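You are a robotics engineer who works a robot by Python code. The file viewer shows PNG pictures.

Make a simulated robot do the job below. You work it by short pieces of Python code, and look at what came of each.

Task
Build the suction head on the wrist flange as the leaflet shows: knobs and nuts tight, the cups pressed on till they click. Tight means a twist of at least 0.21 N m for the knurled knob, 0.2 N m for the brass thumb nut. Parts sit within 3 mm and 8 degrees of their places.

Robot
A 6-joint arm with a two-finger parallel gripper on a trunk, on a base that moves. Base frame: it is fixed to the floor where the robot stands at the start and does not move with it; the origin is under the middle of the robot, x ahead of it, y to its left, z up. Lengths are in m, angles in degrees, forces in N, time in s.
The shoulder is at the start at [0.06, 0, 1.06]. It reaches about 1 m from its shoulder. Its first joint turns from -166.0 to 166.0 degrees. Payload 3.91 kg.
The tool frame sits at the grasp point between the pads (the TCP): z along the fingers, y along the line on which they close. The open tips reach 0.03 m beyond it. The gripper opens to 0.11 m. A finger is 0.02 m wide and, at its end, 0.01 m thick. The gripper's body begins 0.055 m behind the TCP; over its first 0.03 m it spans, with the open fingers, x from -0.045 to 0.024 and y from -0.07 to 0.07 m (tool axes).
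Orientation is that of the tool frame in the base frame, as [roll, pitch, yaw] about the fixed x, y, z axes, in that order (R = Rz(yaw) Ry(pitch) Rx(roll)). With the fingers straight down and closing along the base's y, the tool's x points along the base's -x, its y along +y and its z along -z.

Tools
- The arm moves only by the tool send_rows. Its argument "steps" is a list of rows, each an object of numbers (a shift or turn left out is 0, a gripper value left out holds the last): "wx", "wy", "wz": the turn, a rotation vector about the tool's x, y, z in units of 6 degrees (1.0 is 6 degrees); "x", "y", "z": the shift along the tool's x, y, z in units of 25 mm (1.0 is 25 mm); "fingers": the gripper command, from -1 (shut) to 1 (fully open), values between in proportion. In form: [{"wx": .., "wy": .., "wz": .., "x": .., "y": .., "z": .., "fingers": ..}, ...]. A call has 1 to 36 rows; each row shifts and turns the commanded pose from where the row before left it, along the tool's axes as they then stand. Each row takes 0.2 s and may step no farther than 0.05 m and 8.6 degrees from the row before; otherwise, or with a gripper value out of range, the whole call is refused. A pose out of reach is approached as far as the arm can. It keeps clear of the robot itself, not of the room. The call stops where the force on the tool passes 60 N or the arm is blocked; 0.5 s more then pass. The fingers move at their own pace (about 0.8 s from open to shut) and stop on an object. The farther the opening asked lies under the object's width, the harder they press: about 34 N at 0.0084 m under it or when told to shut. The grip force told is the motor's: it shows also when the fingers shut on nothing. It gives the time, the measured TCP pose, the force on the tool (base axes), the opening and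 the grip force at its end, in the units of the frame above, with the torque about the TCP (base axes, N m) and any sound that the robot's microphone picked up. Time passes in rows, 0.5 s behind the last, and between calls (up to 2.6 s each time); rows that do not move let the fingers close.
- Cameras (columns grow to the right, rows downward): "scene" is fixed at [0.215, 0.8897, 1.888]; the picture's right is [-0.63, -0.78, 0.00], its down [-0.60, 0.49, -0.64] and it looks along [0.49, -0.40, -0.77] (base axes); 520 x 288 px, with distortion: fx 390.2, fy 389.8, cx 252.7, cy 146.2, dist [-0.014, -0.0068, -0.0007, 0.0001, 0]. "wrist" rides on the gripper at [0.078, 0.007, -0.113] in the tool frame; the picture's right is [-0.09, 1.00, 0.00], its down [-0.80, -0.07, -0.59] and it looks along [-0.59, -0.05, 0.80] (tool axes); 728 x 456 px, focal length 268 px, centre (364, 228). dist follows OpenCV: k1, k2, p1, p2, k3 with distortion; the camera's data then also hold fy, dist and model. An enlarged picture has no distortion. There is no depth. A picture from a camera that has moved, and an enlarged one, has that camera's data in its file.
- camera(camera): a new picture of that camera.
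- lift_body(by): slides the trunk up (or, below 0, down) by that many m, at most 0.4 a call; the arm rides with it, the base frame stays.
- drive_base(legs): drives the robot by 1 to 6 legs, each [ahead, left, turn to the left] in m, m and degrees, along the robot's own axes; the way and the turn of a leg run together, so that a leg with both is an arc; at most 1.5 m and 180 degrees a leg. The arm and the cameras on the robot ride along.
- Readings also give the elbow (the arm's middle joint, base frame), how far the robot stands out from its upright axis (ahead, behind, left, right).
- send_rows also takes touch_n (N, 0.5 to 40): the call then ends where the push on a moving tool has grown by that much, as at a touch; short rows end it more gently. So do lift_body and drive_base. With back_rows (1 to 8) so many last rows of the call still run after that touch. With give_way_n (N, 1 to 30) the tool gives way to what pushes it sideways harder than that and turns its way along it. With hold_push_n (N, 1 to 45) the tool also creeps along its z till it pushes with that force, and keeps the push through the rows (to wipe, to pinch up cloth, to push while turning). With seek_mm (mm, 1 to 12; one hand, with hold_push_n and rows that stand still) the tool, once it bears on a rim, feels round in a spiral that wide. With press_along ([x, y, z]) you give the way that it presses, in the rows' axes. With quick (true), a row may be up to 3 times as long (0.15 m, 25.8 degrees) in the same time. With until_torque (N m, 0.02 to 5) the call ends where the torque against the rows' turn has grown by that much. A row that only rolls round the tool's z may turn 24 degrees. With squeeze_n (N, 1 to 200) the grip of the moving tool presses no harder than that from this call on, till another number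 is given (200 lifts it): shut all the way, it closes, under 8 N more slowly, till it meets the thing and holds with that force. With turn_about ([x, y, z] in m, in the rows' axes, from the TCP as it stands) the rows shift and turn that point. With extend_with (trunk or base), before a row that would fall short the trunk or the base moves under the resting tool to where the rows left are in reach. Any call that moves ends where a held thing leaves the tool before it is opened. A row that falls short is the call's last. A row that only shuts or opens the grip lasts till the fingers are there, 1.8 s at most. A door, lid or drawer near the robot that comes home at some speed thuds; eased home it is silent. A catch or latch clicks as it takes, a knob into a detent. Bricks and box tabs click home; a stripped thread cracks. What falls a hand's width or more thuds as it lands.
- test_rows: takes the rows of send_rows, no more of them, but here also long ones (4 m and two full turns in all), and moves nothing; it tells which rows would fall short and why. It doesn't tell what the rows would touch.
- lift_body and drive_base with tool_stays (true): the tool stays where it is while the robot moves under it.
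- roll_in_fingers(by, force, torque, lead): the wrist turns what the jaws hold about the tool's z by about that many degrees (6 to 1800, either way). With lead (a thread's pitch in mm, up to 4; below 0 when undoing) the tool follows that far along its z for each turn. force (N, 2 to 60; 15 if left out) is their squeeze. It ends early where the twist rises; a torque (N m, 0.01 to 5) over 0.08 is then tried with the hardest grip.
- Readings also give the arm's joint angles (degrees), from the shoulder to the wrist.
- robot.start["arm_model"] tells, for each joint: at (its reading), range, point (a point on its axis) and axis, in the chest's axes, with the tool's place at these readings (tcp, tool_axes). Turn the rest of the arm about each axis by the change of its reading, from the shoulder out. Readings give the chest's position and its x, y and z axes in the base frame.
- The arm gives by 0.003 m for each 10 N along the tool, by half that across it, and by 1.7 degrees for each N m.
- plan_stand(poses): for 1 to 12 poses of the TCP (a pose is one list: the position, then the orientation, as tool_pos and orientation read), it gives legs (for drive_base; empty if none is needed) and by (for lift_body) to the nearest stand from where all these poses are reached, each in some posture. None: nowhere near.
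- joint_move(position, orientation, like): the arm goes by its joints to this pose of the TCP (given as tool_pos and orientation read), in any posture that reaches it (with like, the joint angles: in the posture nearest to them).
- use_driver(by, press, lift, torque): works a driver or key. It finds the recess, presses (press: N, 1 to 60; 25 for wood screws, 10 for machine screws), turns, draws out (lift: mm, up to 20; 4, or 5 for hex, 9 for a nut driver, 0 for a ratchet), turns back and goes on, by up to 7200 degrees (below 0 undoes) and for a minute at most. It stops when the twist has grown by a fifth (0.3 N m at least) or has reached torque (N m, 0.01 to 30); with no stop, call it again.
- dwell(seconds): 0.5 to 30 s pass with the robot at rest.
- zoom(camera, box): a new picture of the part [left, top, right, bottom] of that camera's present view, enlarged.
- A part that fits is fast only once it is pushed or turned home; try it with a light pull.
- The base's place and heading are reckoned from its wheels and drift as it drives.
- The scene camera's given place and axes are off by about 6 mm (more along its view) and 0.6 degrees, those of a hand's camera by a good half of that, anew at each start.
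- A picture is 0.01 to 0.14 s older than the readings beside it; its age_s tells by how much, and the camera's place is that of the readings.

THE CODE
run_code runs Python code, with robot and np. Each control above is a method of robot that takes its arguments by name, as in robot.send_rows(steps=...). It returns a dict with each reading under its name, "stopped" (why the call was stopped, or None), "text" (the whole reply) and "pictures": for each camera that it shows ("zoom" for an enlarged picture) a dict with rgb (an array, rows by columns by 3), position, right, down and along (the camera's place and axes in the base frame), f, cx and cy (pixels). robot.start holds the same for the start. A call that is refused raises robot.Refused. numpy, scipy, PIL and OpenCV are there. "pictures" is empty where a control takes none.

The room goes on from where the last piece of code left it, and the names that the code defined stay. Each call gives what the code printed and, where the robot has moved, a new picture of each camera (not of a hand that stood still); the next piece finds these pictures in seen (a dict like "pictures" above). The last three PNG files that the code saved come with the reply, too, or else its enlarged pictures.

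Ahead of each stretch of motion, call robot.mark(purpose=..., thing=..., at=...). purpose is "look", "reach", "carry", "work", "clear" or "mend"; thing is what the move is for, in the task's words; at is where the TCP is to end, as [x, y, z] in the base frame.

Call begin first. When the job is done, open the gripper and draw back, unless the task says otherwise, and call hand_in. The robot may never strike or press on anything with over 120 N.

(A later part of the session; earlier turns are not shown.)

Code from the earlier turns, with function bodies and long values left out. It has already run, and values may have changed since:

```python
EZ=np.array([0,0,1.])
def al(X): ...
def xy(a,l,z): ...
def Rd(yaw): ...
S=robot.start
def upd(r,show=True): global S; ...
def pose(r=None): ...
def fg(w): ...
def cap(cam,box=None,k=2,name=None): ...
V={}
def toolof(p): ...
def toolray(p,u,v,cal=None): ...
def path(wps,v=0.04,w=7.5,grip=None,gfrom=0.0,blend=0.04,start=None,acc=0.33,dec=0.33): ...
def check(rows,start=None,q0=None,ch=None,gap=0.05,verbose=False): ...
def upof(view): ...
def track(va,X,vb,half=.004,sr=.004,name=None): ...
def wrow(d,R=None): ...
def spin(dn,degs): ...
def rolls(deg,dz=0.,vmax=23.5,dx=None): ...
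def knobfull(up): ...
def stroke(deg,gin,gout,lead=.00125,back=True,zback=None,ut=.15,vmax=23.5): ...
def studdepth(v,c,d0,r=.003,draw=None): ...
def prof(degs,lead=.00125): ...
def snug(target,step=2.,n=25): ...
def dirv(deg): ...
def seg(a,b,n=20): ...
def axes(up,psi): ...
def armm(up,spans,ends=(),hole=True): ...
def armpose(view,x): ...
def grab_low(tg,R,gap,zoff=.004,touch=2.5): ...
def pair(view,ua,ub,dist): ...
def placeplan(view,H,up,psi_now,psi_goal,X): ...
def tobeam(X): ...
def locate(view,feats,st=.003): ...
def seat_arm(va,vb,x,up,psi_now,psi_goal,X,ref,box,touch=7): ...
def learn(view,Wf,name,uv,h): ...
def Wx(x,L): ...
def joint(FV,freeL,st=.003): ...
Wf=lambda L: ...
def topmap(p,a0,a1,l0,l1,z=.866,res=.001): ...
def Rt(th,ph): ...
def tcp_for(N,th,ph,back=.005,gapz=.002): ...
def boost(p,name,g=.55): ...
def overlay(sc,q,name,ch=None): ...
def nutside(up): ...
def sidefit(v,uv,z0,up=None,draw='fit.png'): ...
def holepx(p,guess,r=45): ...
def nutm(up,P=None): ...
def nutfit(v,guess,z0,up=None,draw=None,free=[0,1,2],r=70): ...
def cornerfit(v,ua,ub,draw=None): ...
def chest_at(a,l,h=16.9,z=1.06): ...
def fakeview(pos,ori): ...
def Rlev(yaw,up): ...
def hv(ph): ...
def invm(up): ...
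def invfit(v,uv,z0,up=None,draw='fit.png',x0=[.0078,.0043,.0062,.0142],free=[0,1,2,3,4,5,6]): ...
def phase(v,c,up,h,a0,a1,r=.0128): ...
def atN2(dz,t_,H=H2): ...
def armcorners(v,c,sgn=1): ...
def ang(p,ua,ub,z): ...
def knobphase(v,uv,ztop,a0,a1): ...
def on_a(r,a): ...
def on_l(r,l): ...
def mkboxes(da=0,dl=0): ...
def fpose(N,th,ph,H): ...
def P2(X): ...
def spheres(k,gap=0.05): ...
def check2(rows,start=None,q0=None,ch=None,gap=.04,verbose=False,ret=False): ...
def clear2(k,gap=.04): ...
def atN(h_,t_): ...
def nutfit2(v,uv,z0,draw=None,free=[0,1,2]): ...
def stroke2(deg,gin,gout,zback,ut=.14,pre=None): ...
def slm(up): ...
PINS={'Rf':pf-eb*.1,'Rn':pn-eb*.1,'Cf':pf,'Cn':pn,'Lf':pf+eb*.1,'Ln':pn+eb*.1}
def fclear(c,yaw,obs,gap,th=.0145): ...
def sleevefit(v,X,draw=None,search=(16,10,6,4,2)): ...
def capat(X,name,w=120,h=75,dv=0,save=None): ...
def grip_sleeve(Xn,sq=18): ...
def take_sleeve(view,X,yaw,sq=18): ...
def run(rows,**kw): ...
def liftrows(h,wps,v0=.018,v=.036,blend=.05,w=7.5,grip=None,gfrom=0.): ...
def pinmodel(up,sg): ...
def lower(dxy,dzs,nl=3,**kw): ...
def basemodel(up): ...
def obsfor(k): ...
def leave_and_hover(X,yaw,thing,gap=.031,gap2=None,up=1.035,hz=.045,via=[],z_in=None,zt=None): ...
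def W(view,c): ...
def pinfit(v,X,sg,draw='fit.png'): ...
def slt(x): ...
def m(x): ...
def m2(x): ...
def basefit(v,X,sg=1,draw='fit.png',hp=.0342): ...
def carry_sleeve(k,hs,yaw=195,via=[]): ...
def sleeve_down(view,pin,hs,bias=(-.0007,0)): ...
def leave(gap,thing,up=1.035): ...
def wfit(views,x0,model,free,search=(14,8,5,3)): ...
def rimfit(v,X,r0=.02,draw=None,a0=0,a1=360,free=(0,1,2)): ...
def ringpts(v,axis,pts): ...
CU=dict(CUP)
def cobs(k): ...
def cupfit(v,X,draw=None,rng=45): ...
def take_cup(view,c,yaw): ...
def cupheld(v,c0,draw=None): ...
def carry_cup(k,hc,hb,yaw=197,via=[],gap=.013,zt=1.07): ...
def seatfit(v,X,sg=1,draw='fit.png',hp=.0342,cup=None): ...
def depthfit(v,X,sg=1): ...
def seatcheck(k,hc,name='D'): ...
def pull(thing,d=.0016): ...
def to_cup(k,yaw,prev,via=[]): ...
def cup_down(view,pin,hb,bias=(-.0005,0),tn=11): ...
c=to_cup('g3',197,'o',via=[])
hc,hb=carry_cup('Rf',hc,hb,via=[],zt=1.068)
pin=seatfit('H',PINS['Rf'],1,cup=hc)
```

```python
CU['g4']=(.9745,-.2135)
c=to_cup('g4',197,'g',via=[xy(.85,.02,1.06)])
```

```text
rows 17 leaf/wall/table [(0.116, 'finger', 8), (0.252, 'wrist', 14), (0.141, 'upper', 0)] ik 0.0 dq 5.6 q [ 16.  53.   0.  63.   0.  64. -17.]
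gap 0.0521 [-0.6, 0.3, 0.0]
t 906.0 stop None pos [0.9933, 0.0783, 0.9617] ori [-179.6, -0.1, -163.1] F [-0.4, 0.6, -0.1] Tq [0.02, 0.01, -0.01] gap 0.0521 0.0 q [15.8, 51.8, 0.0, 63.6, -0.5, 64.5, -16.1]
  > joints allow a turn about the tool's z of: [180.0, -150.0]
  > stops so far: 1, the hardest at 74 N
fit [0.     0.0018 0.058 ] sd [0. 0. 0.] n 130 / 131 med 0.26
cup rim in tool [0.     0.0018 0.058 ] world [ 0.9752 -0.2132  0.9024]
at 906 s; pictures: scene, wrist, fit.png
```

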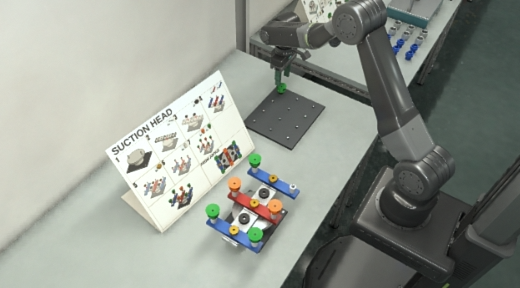

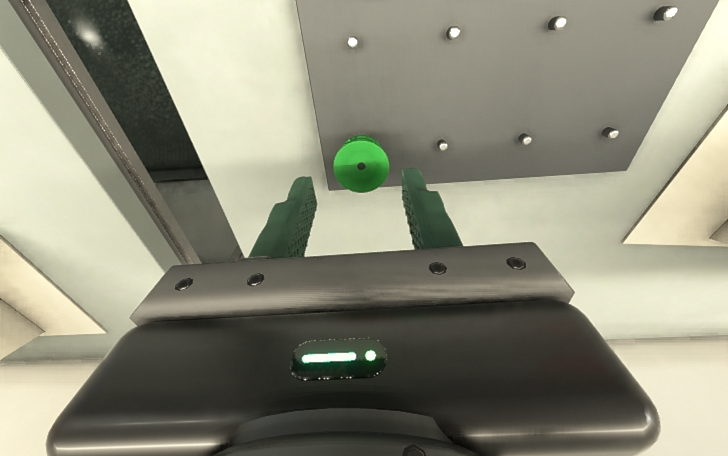

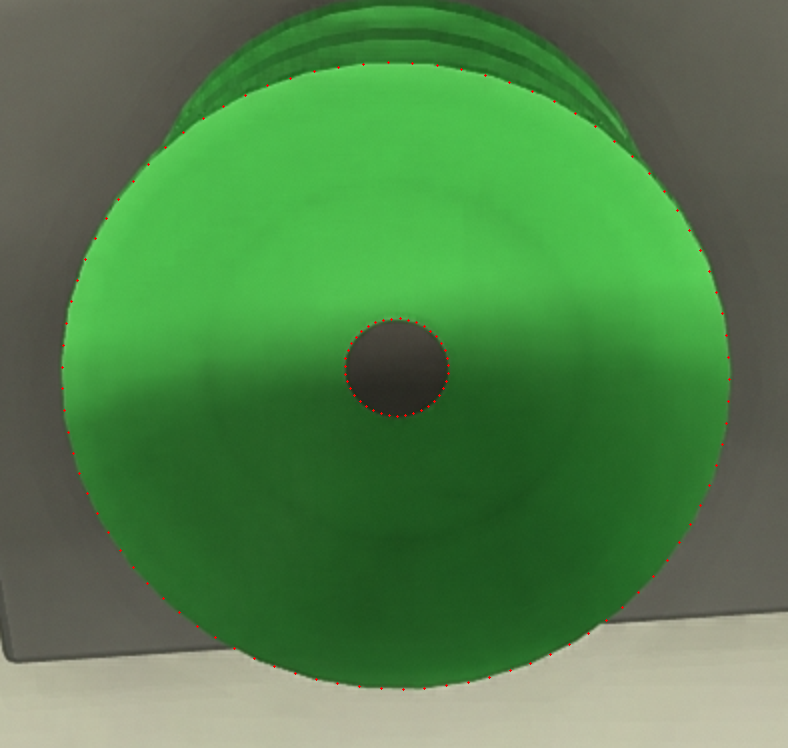

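```python
hc,hb=take_cup('H',c,197);del CU['g4']
assert .033<S['finger_gap']<.039 and abs(hb[0])<.003
hc,hb=carry_cup('Rn',hc,hb,via=[],zt=1.068,gap=.014)
pin=seatfit('H',PINS['Rn'],-1,cup=hc)
```

```text
t 907.5 stop None pos [0.9956, 0.0804, 0.9068] ori [-180.0, 0.2, -163.0] F [-1.0, 0.7, 0.6] Tq [0.0, -0.03, -0.01] gap 0.0521 0.1 q [15.8, 56.0, 0.0, 65.2, 0.0, 58.5, -16.3]
  > joints allow a turn about the tool's z of: [180.0, -150.0]
  > stops so far: 1, the hardest at 74 N
fit [ 0.0008 -0.0006  0.0047] sd [0. 0. 0.] n 126 / 131 med 0.26
cup rim in tool [ 0.0008 -0.0006  0.0047] world [ 0.9742 -0.2132  0.9039]
t 908.9 stop None pos [0.9946, 0.08, 0.9078] ori [179.9, 0.2, -163.1] F [1.0, 1.4, 0.1] Tq [-0.01, -0.02, 0.01] gap 0.0359 33.7 q [15.9, 56.0, 0.0, 65.0, 0.1, 58.8, -16.5]
  > joints allow a turn about the tool's z of: [190.0, -150.0]
  > stops so far: 1, the hardest at 74 N
fit [ 0.0002 -0.0001  0.0045] sd [0. 0. 0.] n 120 / 131 med 0.36
cup rim in tool [ 0.0002 -0.0001  0.0045] world [ 0.9734 -0.2129  0.9042]
fit [-0.0008 -0.0003  0.0061  0.0025  0.    ] sd [0.0001 0.     0.0001 0.0003] n 98 / 98 med 0.45
fit [-0.0008 -0.0003  0.0062  0.0026  0.    ] sd [0.     0.     0.0001 0.0001] n 130 / 154 med 0.49
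rim [-0.0008 -0.0003  0.0062] lean deg 1.51 stem end [-0.0017 -0.0003  0.0422]
rows 25 leaf/wall/table [(0.138, 'finger', 13), (0.252, 'wrist', 0), (0.103, 'body', 0)] ik 0.0 dq 6.2 q [-43.  16.   0. 110.  -0.  54.  43.]
t 915.0 stop None pos [0.6069, 0.3919, 1.0327] ori [180.0, 0.2, -163.1] F [-0.1, 0.1, -1.1] Tq [-0.02, 0.0, 0.01] gap 0.0359 33.7 q [-43.0, 15.7, 0.0, 110.0, -0.1, 54.1, 42.5]
  > joints allow a turn about the tool's z of: [130.0, -210.0]
  > stops so far: 1, the hardest at 74 N
fit [ 0.0002 -0.0001  0.0044 -0.0014  0.    ] sd [0.     0.     0.     0.0001] n 98 / 98 med 0.26
fit [ 0.0003 -0.0001  0.0043 -0.0006  0.    ] sd [0.     0.     0.     0.0001] n 145 / 154 med 0.45
rim [ 0.0003 -0.0001  0.0043] lean deg -0.34 stem end [ 0.0005 -0.0001  0.0403]
fit [-0.0024  0.001   0.0545  0.0011  0.      0.    ] sd [0.0002 0.     0.0005 0.0003] n 202 / 214 med 1.0
fit [-0.0025  0.0011  0.055   0.0006 -0.     -0.0005] sd [0.     0.     0.0001 0.0001 0.     0.    ] n 201 / 214 med 0.25
pin in tool [-0.0025  0.0011  0.055 ] sleeve off [-0.     -0.0005] end pts 48 world [0.6967 0.1992 0.9787]
at 915 s; pictures: scene, wrist, h.png, fit2.png, fit.png
```

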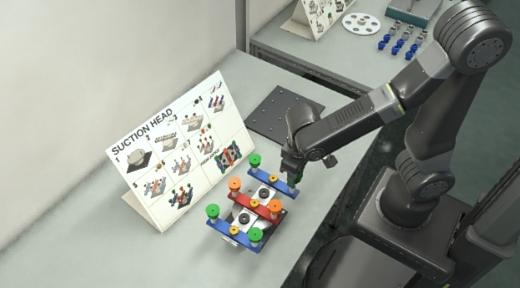

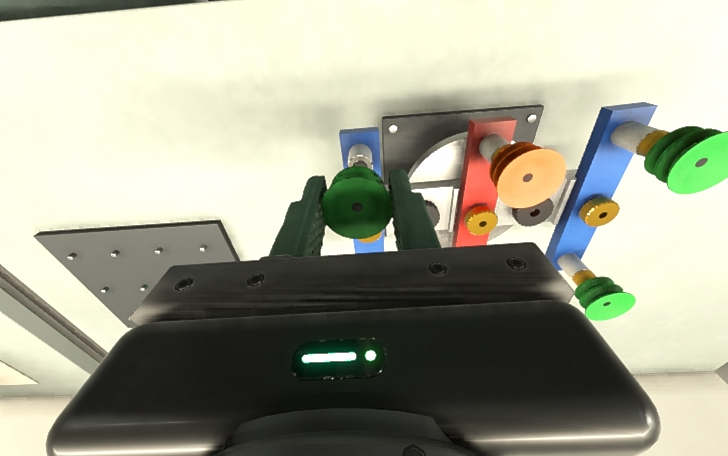

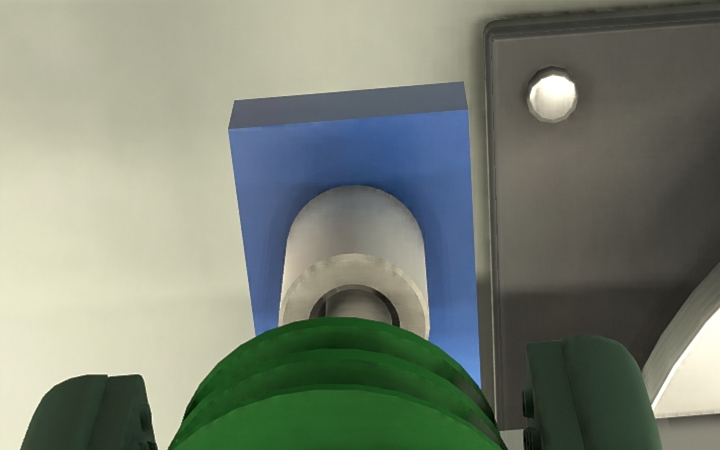

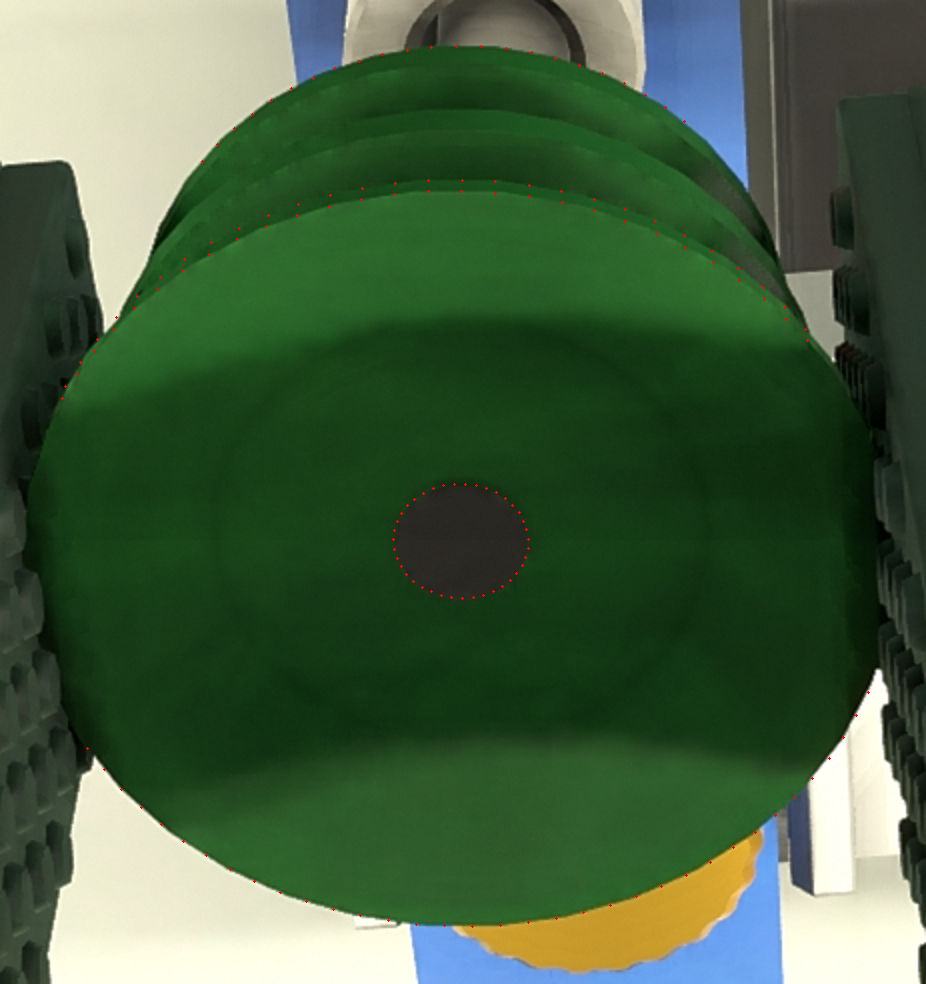

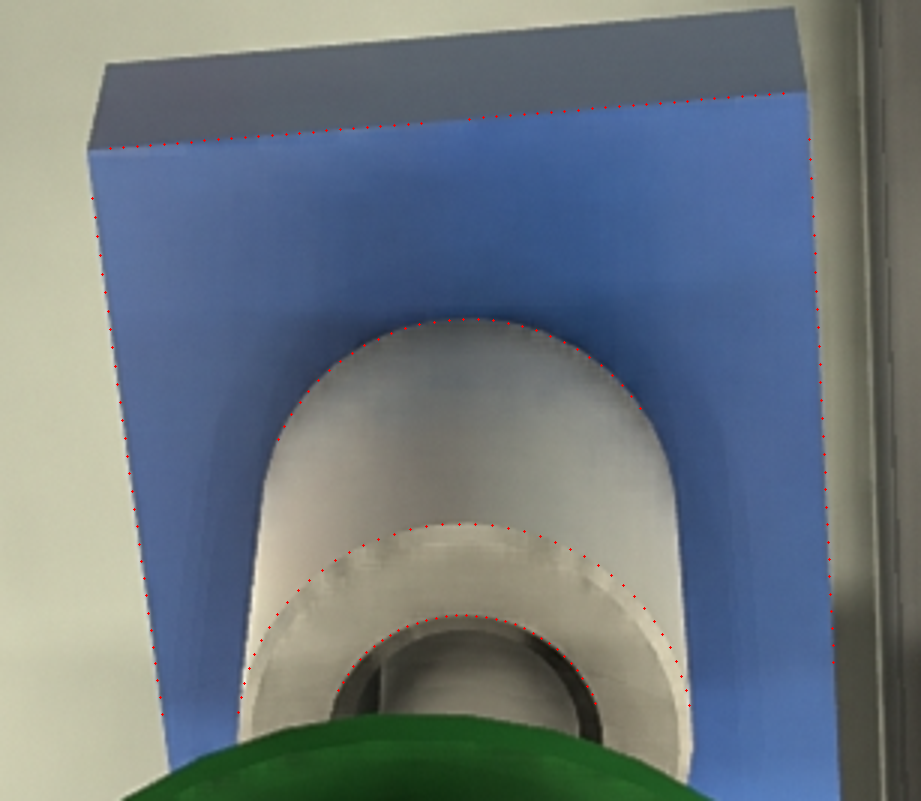

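```python
r=cup_down('H',pin,hb,bias=(-.0007,-.0003))
_=seatcheck('Rn',hc)
```

```text
delta [ 0.0024  0.0009 -0.0147]
t 918.6 stop stopped in row 16: the force on the tool changed by as much as was asked; the commanded pose now lies on the row's line, as far along as the tool got pos [0.6097, 0.394, 1.0068] ori [179.8, 0.3, -163.1] F [-0.5, 2.5, 1.0] Tq [0.15, 0.02, -0.04] gap 0.0359 34.0 q [-42.7, 18.9, 0.0, 111.3, 0.1, 49.5, 42.1]
  > joints allow a turn about the tool's z of: [130.0, -210.0]
  > heard: snap
  > stops so far: 1, the hardest at 74 N
  > stopped in row 16: the force on the tool changed by as much as was asked; the commanded pose now lies on the row's line, as far along as the tool got
went 0.025900000000000034 to pin top 0.014716387879764753 to sleeve 0.024916387879764752
fit [ 0.0004 -0.0005  0.0647  0.0018] sd [0.0001 0.     0.0002 0.0004] n 87 / 88 med 0.47
fit [ 0.0001 -0.0001  0.0044 -0.0013  0.    ] sd [0.     0.     0.     0.0001] n 98 / 98 med 0.26
fit [ 0.0003 -0.0001  0.0043 -0.0005  0.    ] sd [0.     0.     0.0001 0.0001] n 147 / 154 med 0.36
rim [ 0.0003 -0.0001  0.0043] lean deg -0.26 stem end [ 0.0005 -0.0001  0.0403]
>> stem end above sleeve top (mm) 0.5 side [0.  0.4]
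at 919 s; pictures: scene, wrist, fit.png
```

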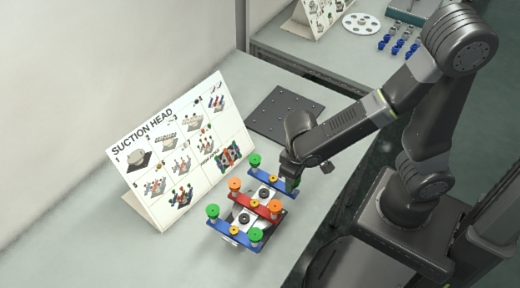

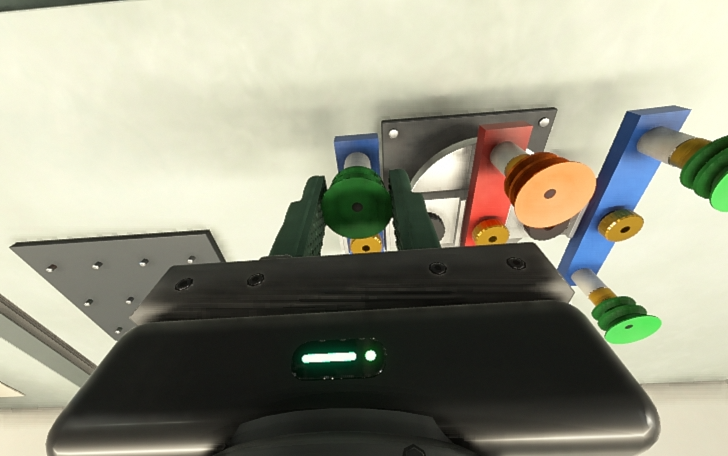

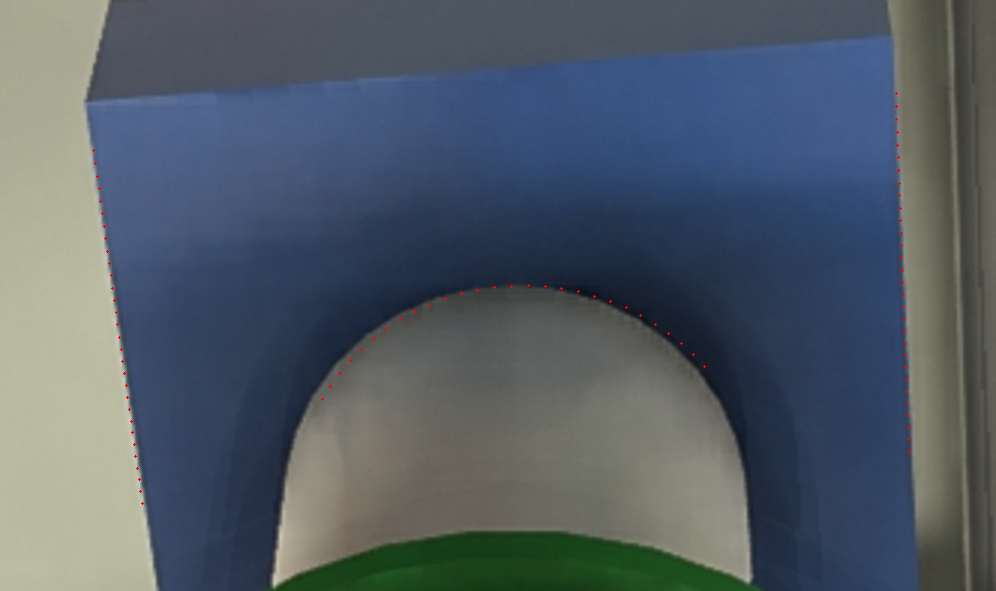

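```python
r=pull('green cup',.0023)
_=seatcheck('Rn',hc)
V['fin0']=cap('wrist',[460,95,728,355],5,'b.png')
```

```text
t 919.5 stop None pos [0.6097, 0.3941, 1.0069] ori [179.8, 0.2, -163.1] F [1.2, 0.9, -8.0] Tq [0.13, 0.02, 0.03] gap 0.0359 33.1 q [-42.9, 18.8, 0.0, 111.4, 0.1, 49.5, 42.3]
  > mean force: [0.49, 0.4, -7.89]
  > joints allow a turn about the tool's z of: [130.0, -210.0]
  > stops so far: 1, the hardest at 74 N
fit [ 0.0004 -0.0005  0.0647  0.0019] sd [0.0001 0.     0.0002 0.0005] n 88 / 88 med 0.52
fit [ 0.0001 -0.0001  0.0044 -0.0012  0.    ] sd [0.     0.     0.     0.0001] n 97 / 98 med 0.27
fit [ 0.0003 -0.0001  0.0043 -0.0004  0.    ] sd [0.     0.     0.     0.0001] n 143 / 154 med 0.31
rim [ 0.0003 -0.0001  0.0043] lean deg -0.2 stem end [ 0.0004 -0.0001  0.0403]
>> stem end above sleeve top (mm) 0.4 side [-0.   0.4]
at 920 s; pictures: scene, wrist, fit.png, b.png
```

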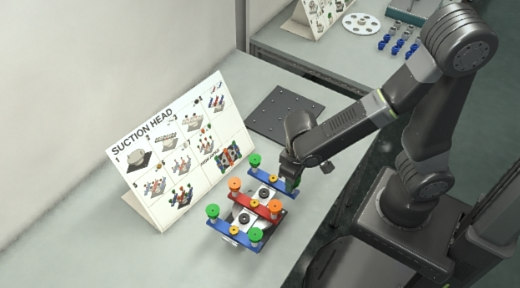

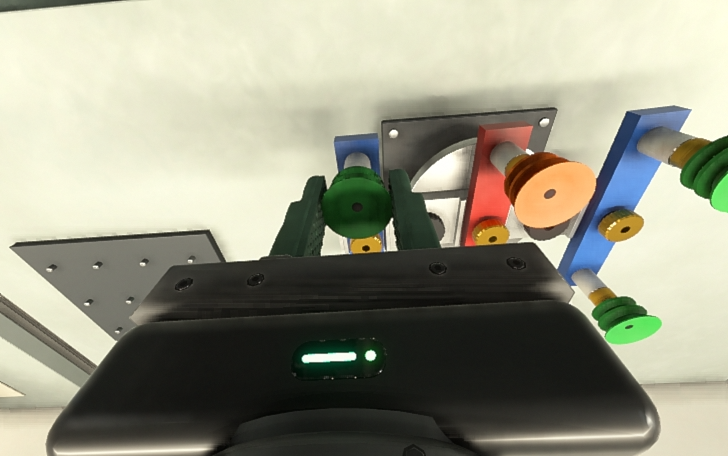

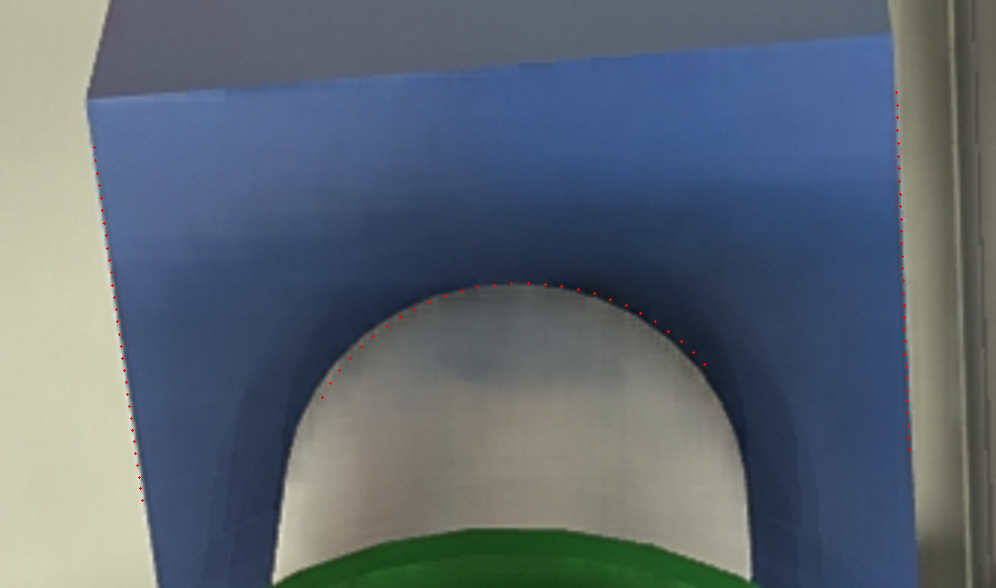

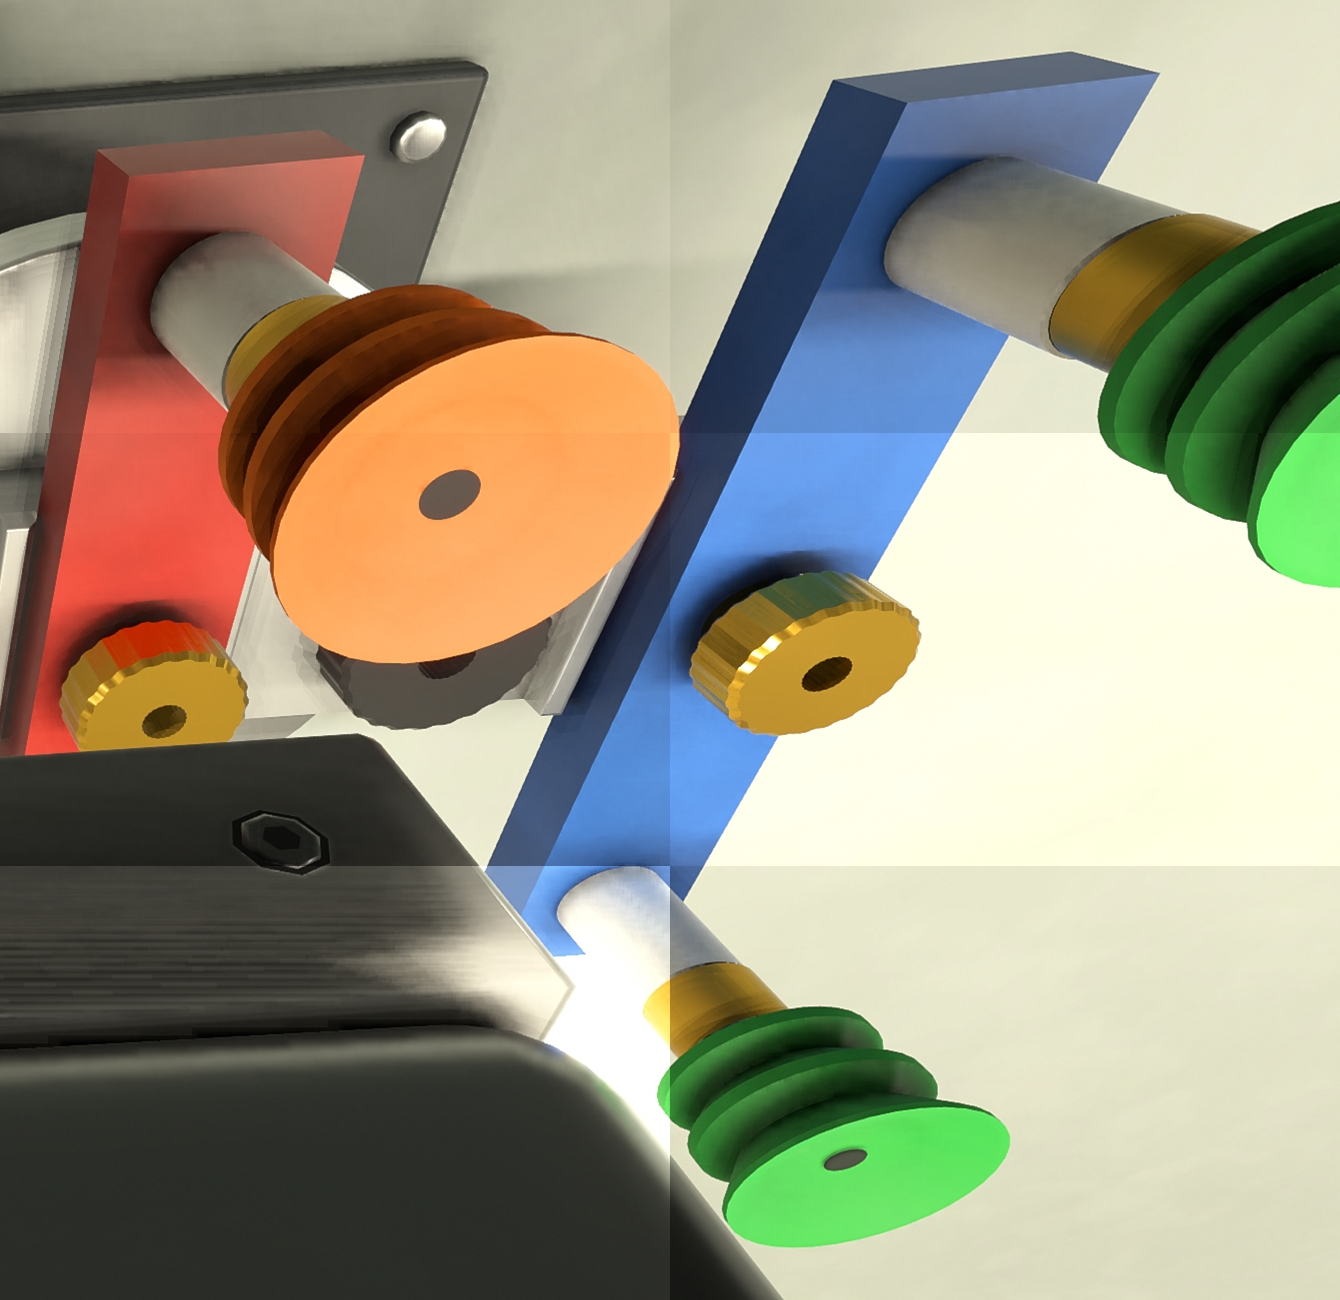

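```python
p,R=pose();R=Rd(197);end=xy(.74,.13,1.17)
rows=path([([p[0],p[1],1.09],R),(end,None)],v=.036,blend=.025,grip=.09,gfrom=.55)
check(rows,gap=.09);t=robot.test_rows(steps=rows);assert 'every row is in reach' in t['text'],t['text']
robot.mark(purpose='clear',thing='green cup',at=[float(x) for x in end])
r=upd(robot.send_rows(steps=[{'fingers':fg(.054)}]),show=False);print(r['finger_gap'],r['wrist_force']);assert r['finger_gap']>.05
r=run(rows)
V['s1']=cap('scene',[100,60,340,270],5,'a.png')
V['fin']=cap('wrist',[370,0,728,240],4,'b.png')
```

```text
rows 9 leaf/wall/table [(0.247, 'finger', 0), (0.498, 'wrist', 8), (0.139, 'upper', 0)] ik 0.0 dq 5.4 q [-29.   7.   0.  94.   0.  79.  28.]
0.0542 [0.2, -0.2, -0.1]
t 923.2 stop None pos [0.6693, 0.3389, 1.1732] ori [-179.6, -0.1, -162.7] F [0.0, -0.2, 0.2] Tq [0.02, -0.01, 0.01] gap 0.0901 0.0 q [-29.2, 6.7, 0.0, 93.9, -0.3, 79.7, 28.3]
  > joints allow a turn about the tool's z of: [140.0, -200.0]
  > stops so far: 1, the hardest at 74 N
at 923 s; pictures: scene, wrist, a.png, b.png
```

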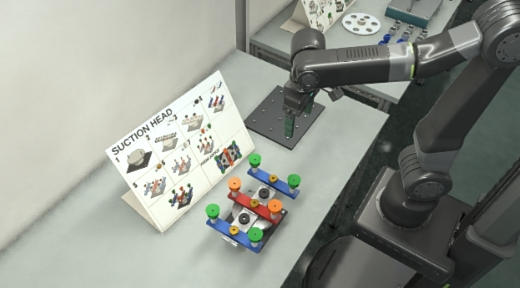

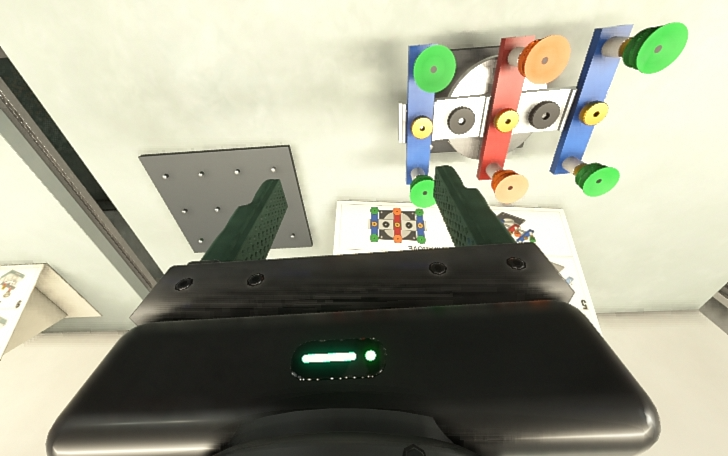

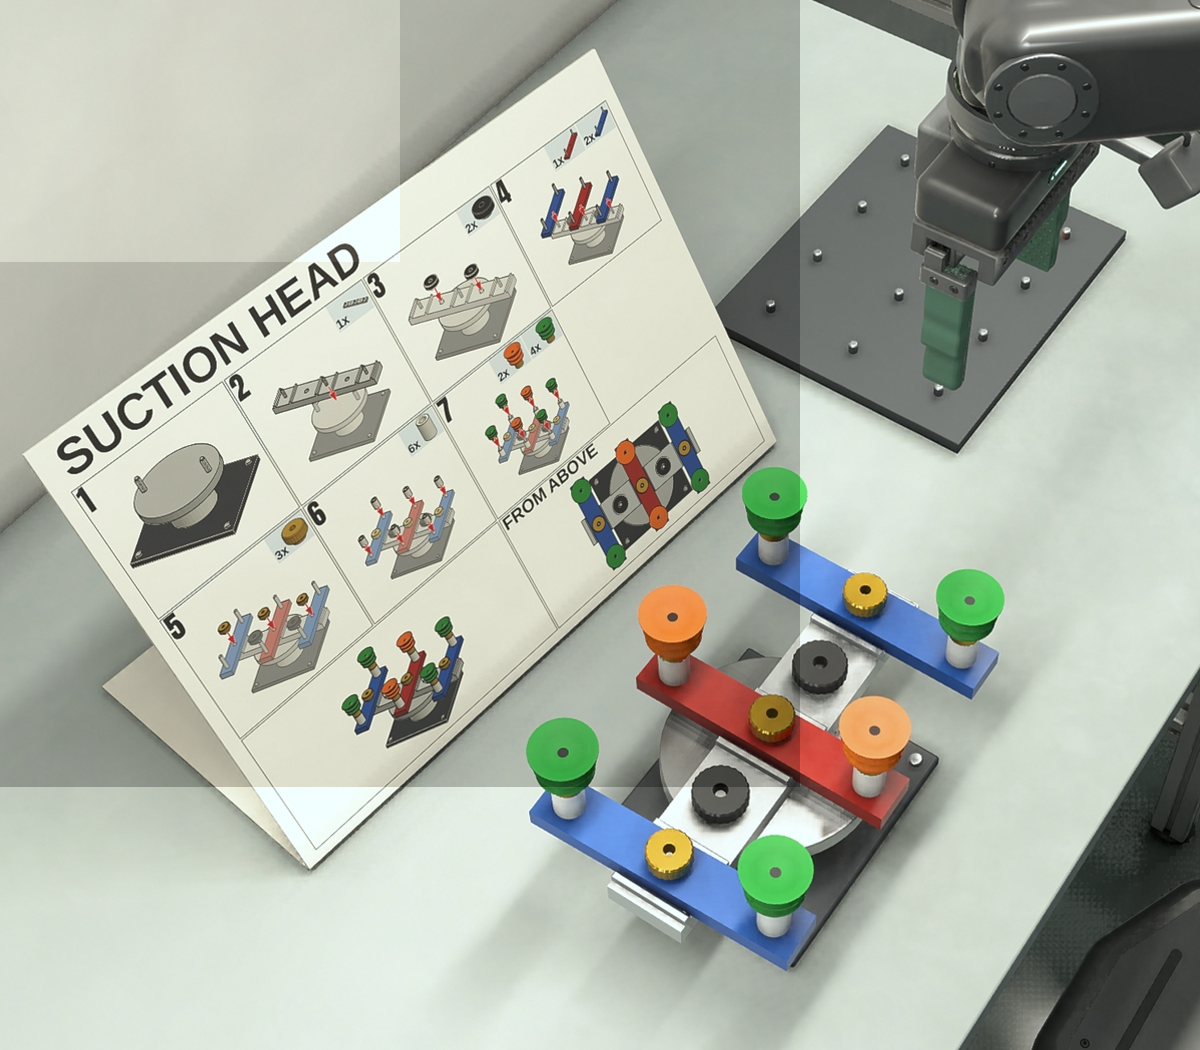

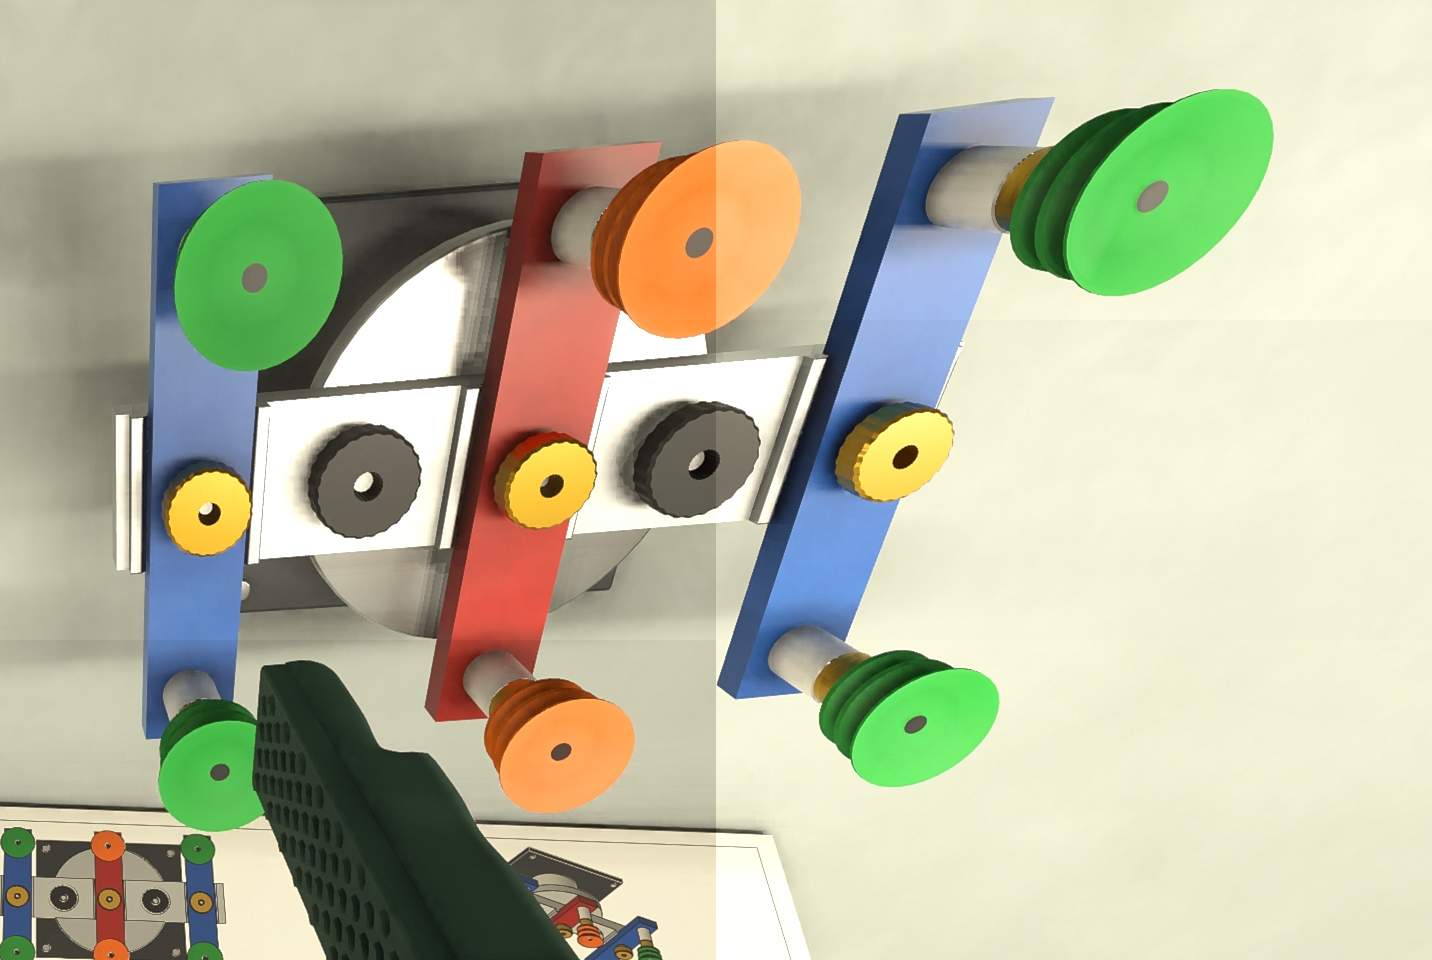

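```python
p=V['fin'];up=upof('fin');tp,tR=toolof(p);res={}
def circ(u,v,z,r,w=100):
    o,d=toolray(p,u,v);ow,dw=tp+tR@o,tR@d;X=ow+dw*(z-ow[2])/dw[2];return X
import io,contextlib
discs={'Rn':(254,278),'Cn':(699,242),'Ln':(1153,196),'Rf':(220,772),'Cf':(561,752),'Lf':(916,724)}
for k,(u,v) in discs.items():
    X=circ(u,v,.9995,0)+[0,0,.0038];capat(X,'T',w=100,h=75)
    with contextlib.redirect_stdout(io.StringIO()): c=cupfit('T',X,rng=20)
    res[k]=W('T',c);print(k,al(res[k]))
zr=np.median([v[2] for v in res.values()]);print('rim z',zr)
# all points again on common heights, so that depth noise drops out
pts={}
for k,(u,v) in discs.items():
    u,v=holepx(p,(u,v),22) if 0 else (u,v);pts[k]=circ(u,v,zr-.0038,0)
hub={'kR':(368,485,zr-.057),'kL':(704,464,zr-.057),'nR':(209,513.5,zr-.044),'nC':(552,486,zr-.044),'nL':(905,457,zr-.044)}
for k,(u,v,z) in hub.items(): pts[k]=circ(u,v,z,0)
O=(pts['kR']+pts['kL'])/2;el=pts['kL']-pts['kR'];print('stud spacing',np.linalg.norm(el));el/=np.linalg.norm(el);ea=np.cross(el,EZ)
for k,X in pts.items():
    a,l=(X-O)@ea*1000,(X-O)@el*1000
    na={'f':65,'n':-65}.get(k[1],0) if k in discs else 0;nl={'R':-100,'C':0,'L':100}[k[0] if k in discs else k[1]]*(.5 if k[0]=='k' else 1)
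    print(k,round(a,1),round(l,1),'off',round(a-na,1),round(l-nl,1))
```

```text
Rn [0.6978 0.2008 1.0045]
Cn [0.699  0.3014 1.0043]
Ln [0.6981 0.3996 1.0036]
Rf [0.8282 0.1998 1.0045]
Cf [0.8288 0.3009 1.0053]
Lf [0.8284 0.4033 1.0042]
rim z 1.0043830131383715
stud spacing 0.10007754963269991
Rn -63.4 -101.2 off 1.6 -1.2
Cn -64.4 -0.6 off 0.6 -0.6
Ln -67.1 97.2 off -2.1 -2.8
Rf 67.0 -99.5 off 2.0 0.5
Cf 66.3 2.1 off 1.3 2.1
Lf 63.1 103.8 off -1.9 3.8
kR -0.0 -50.0 off -0.0 -0.0
kL -0.0 50.0 off -0.0 0.0
nR 1.7 -100.4 off 1.7 -0.4
nC -0.1 -0.4 off -0.1 -0.4
nL -2.1 99.1 off -2.1 -0.9
at 923 s; pictures: 1968_zoom.png, 1969_zoom.png, 1970_zoom.png
```

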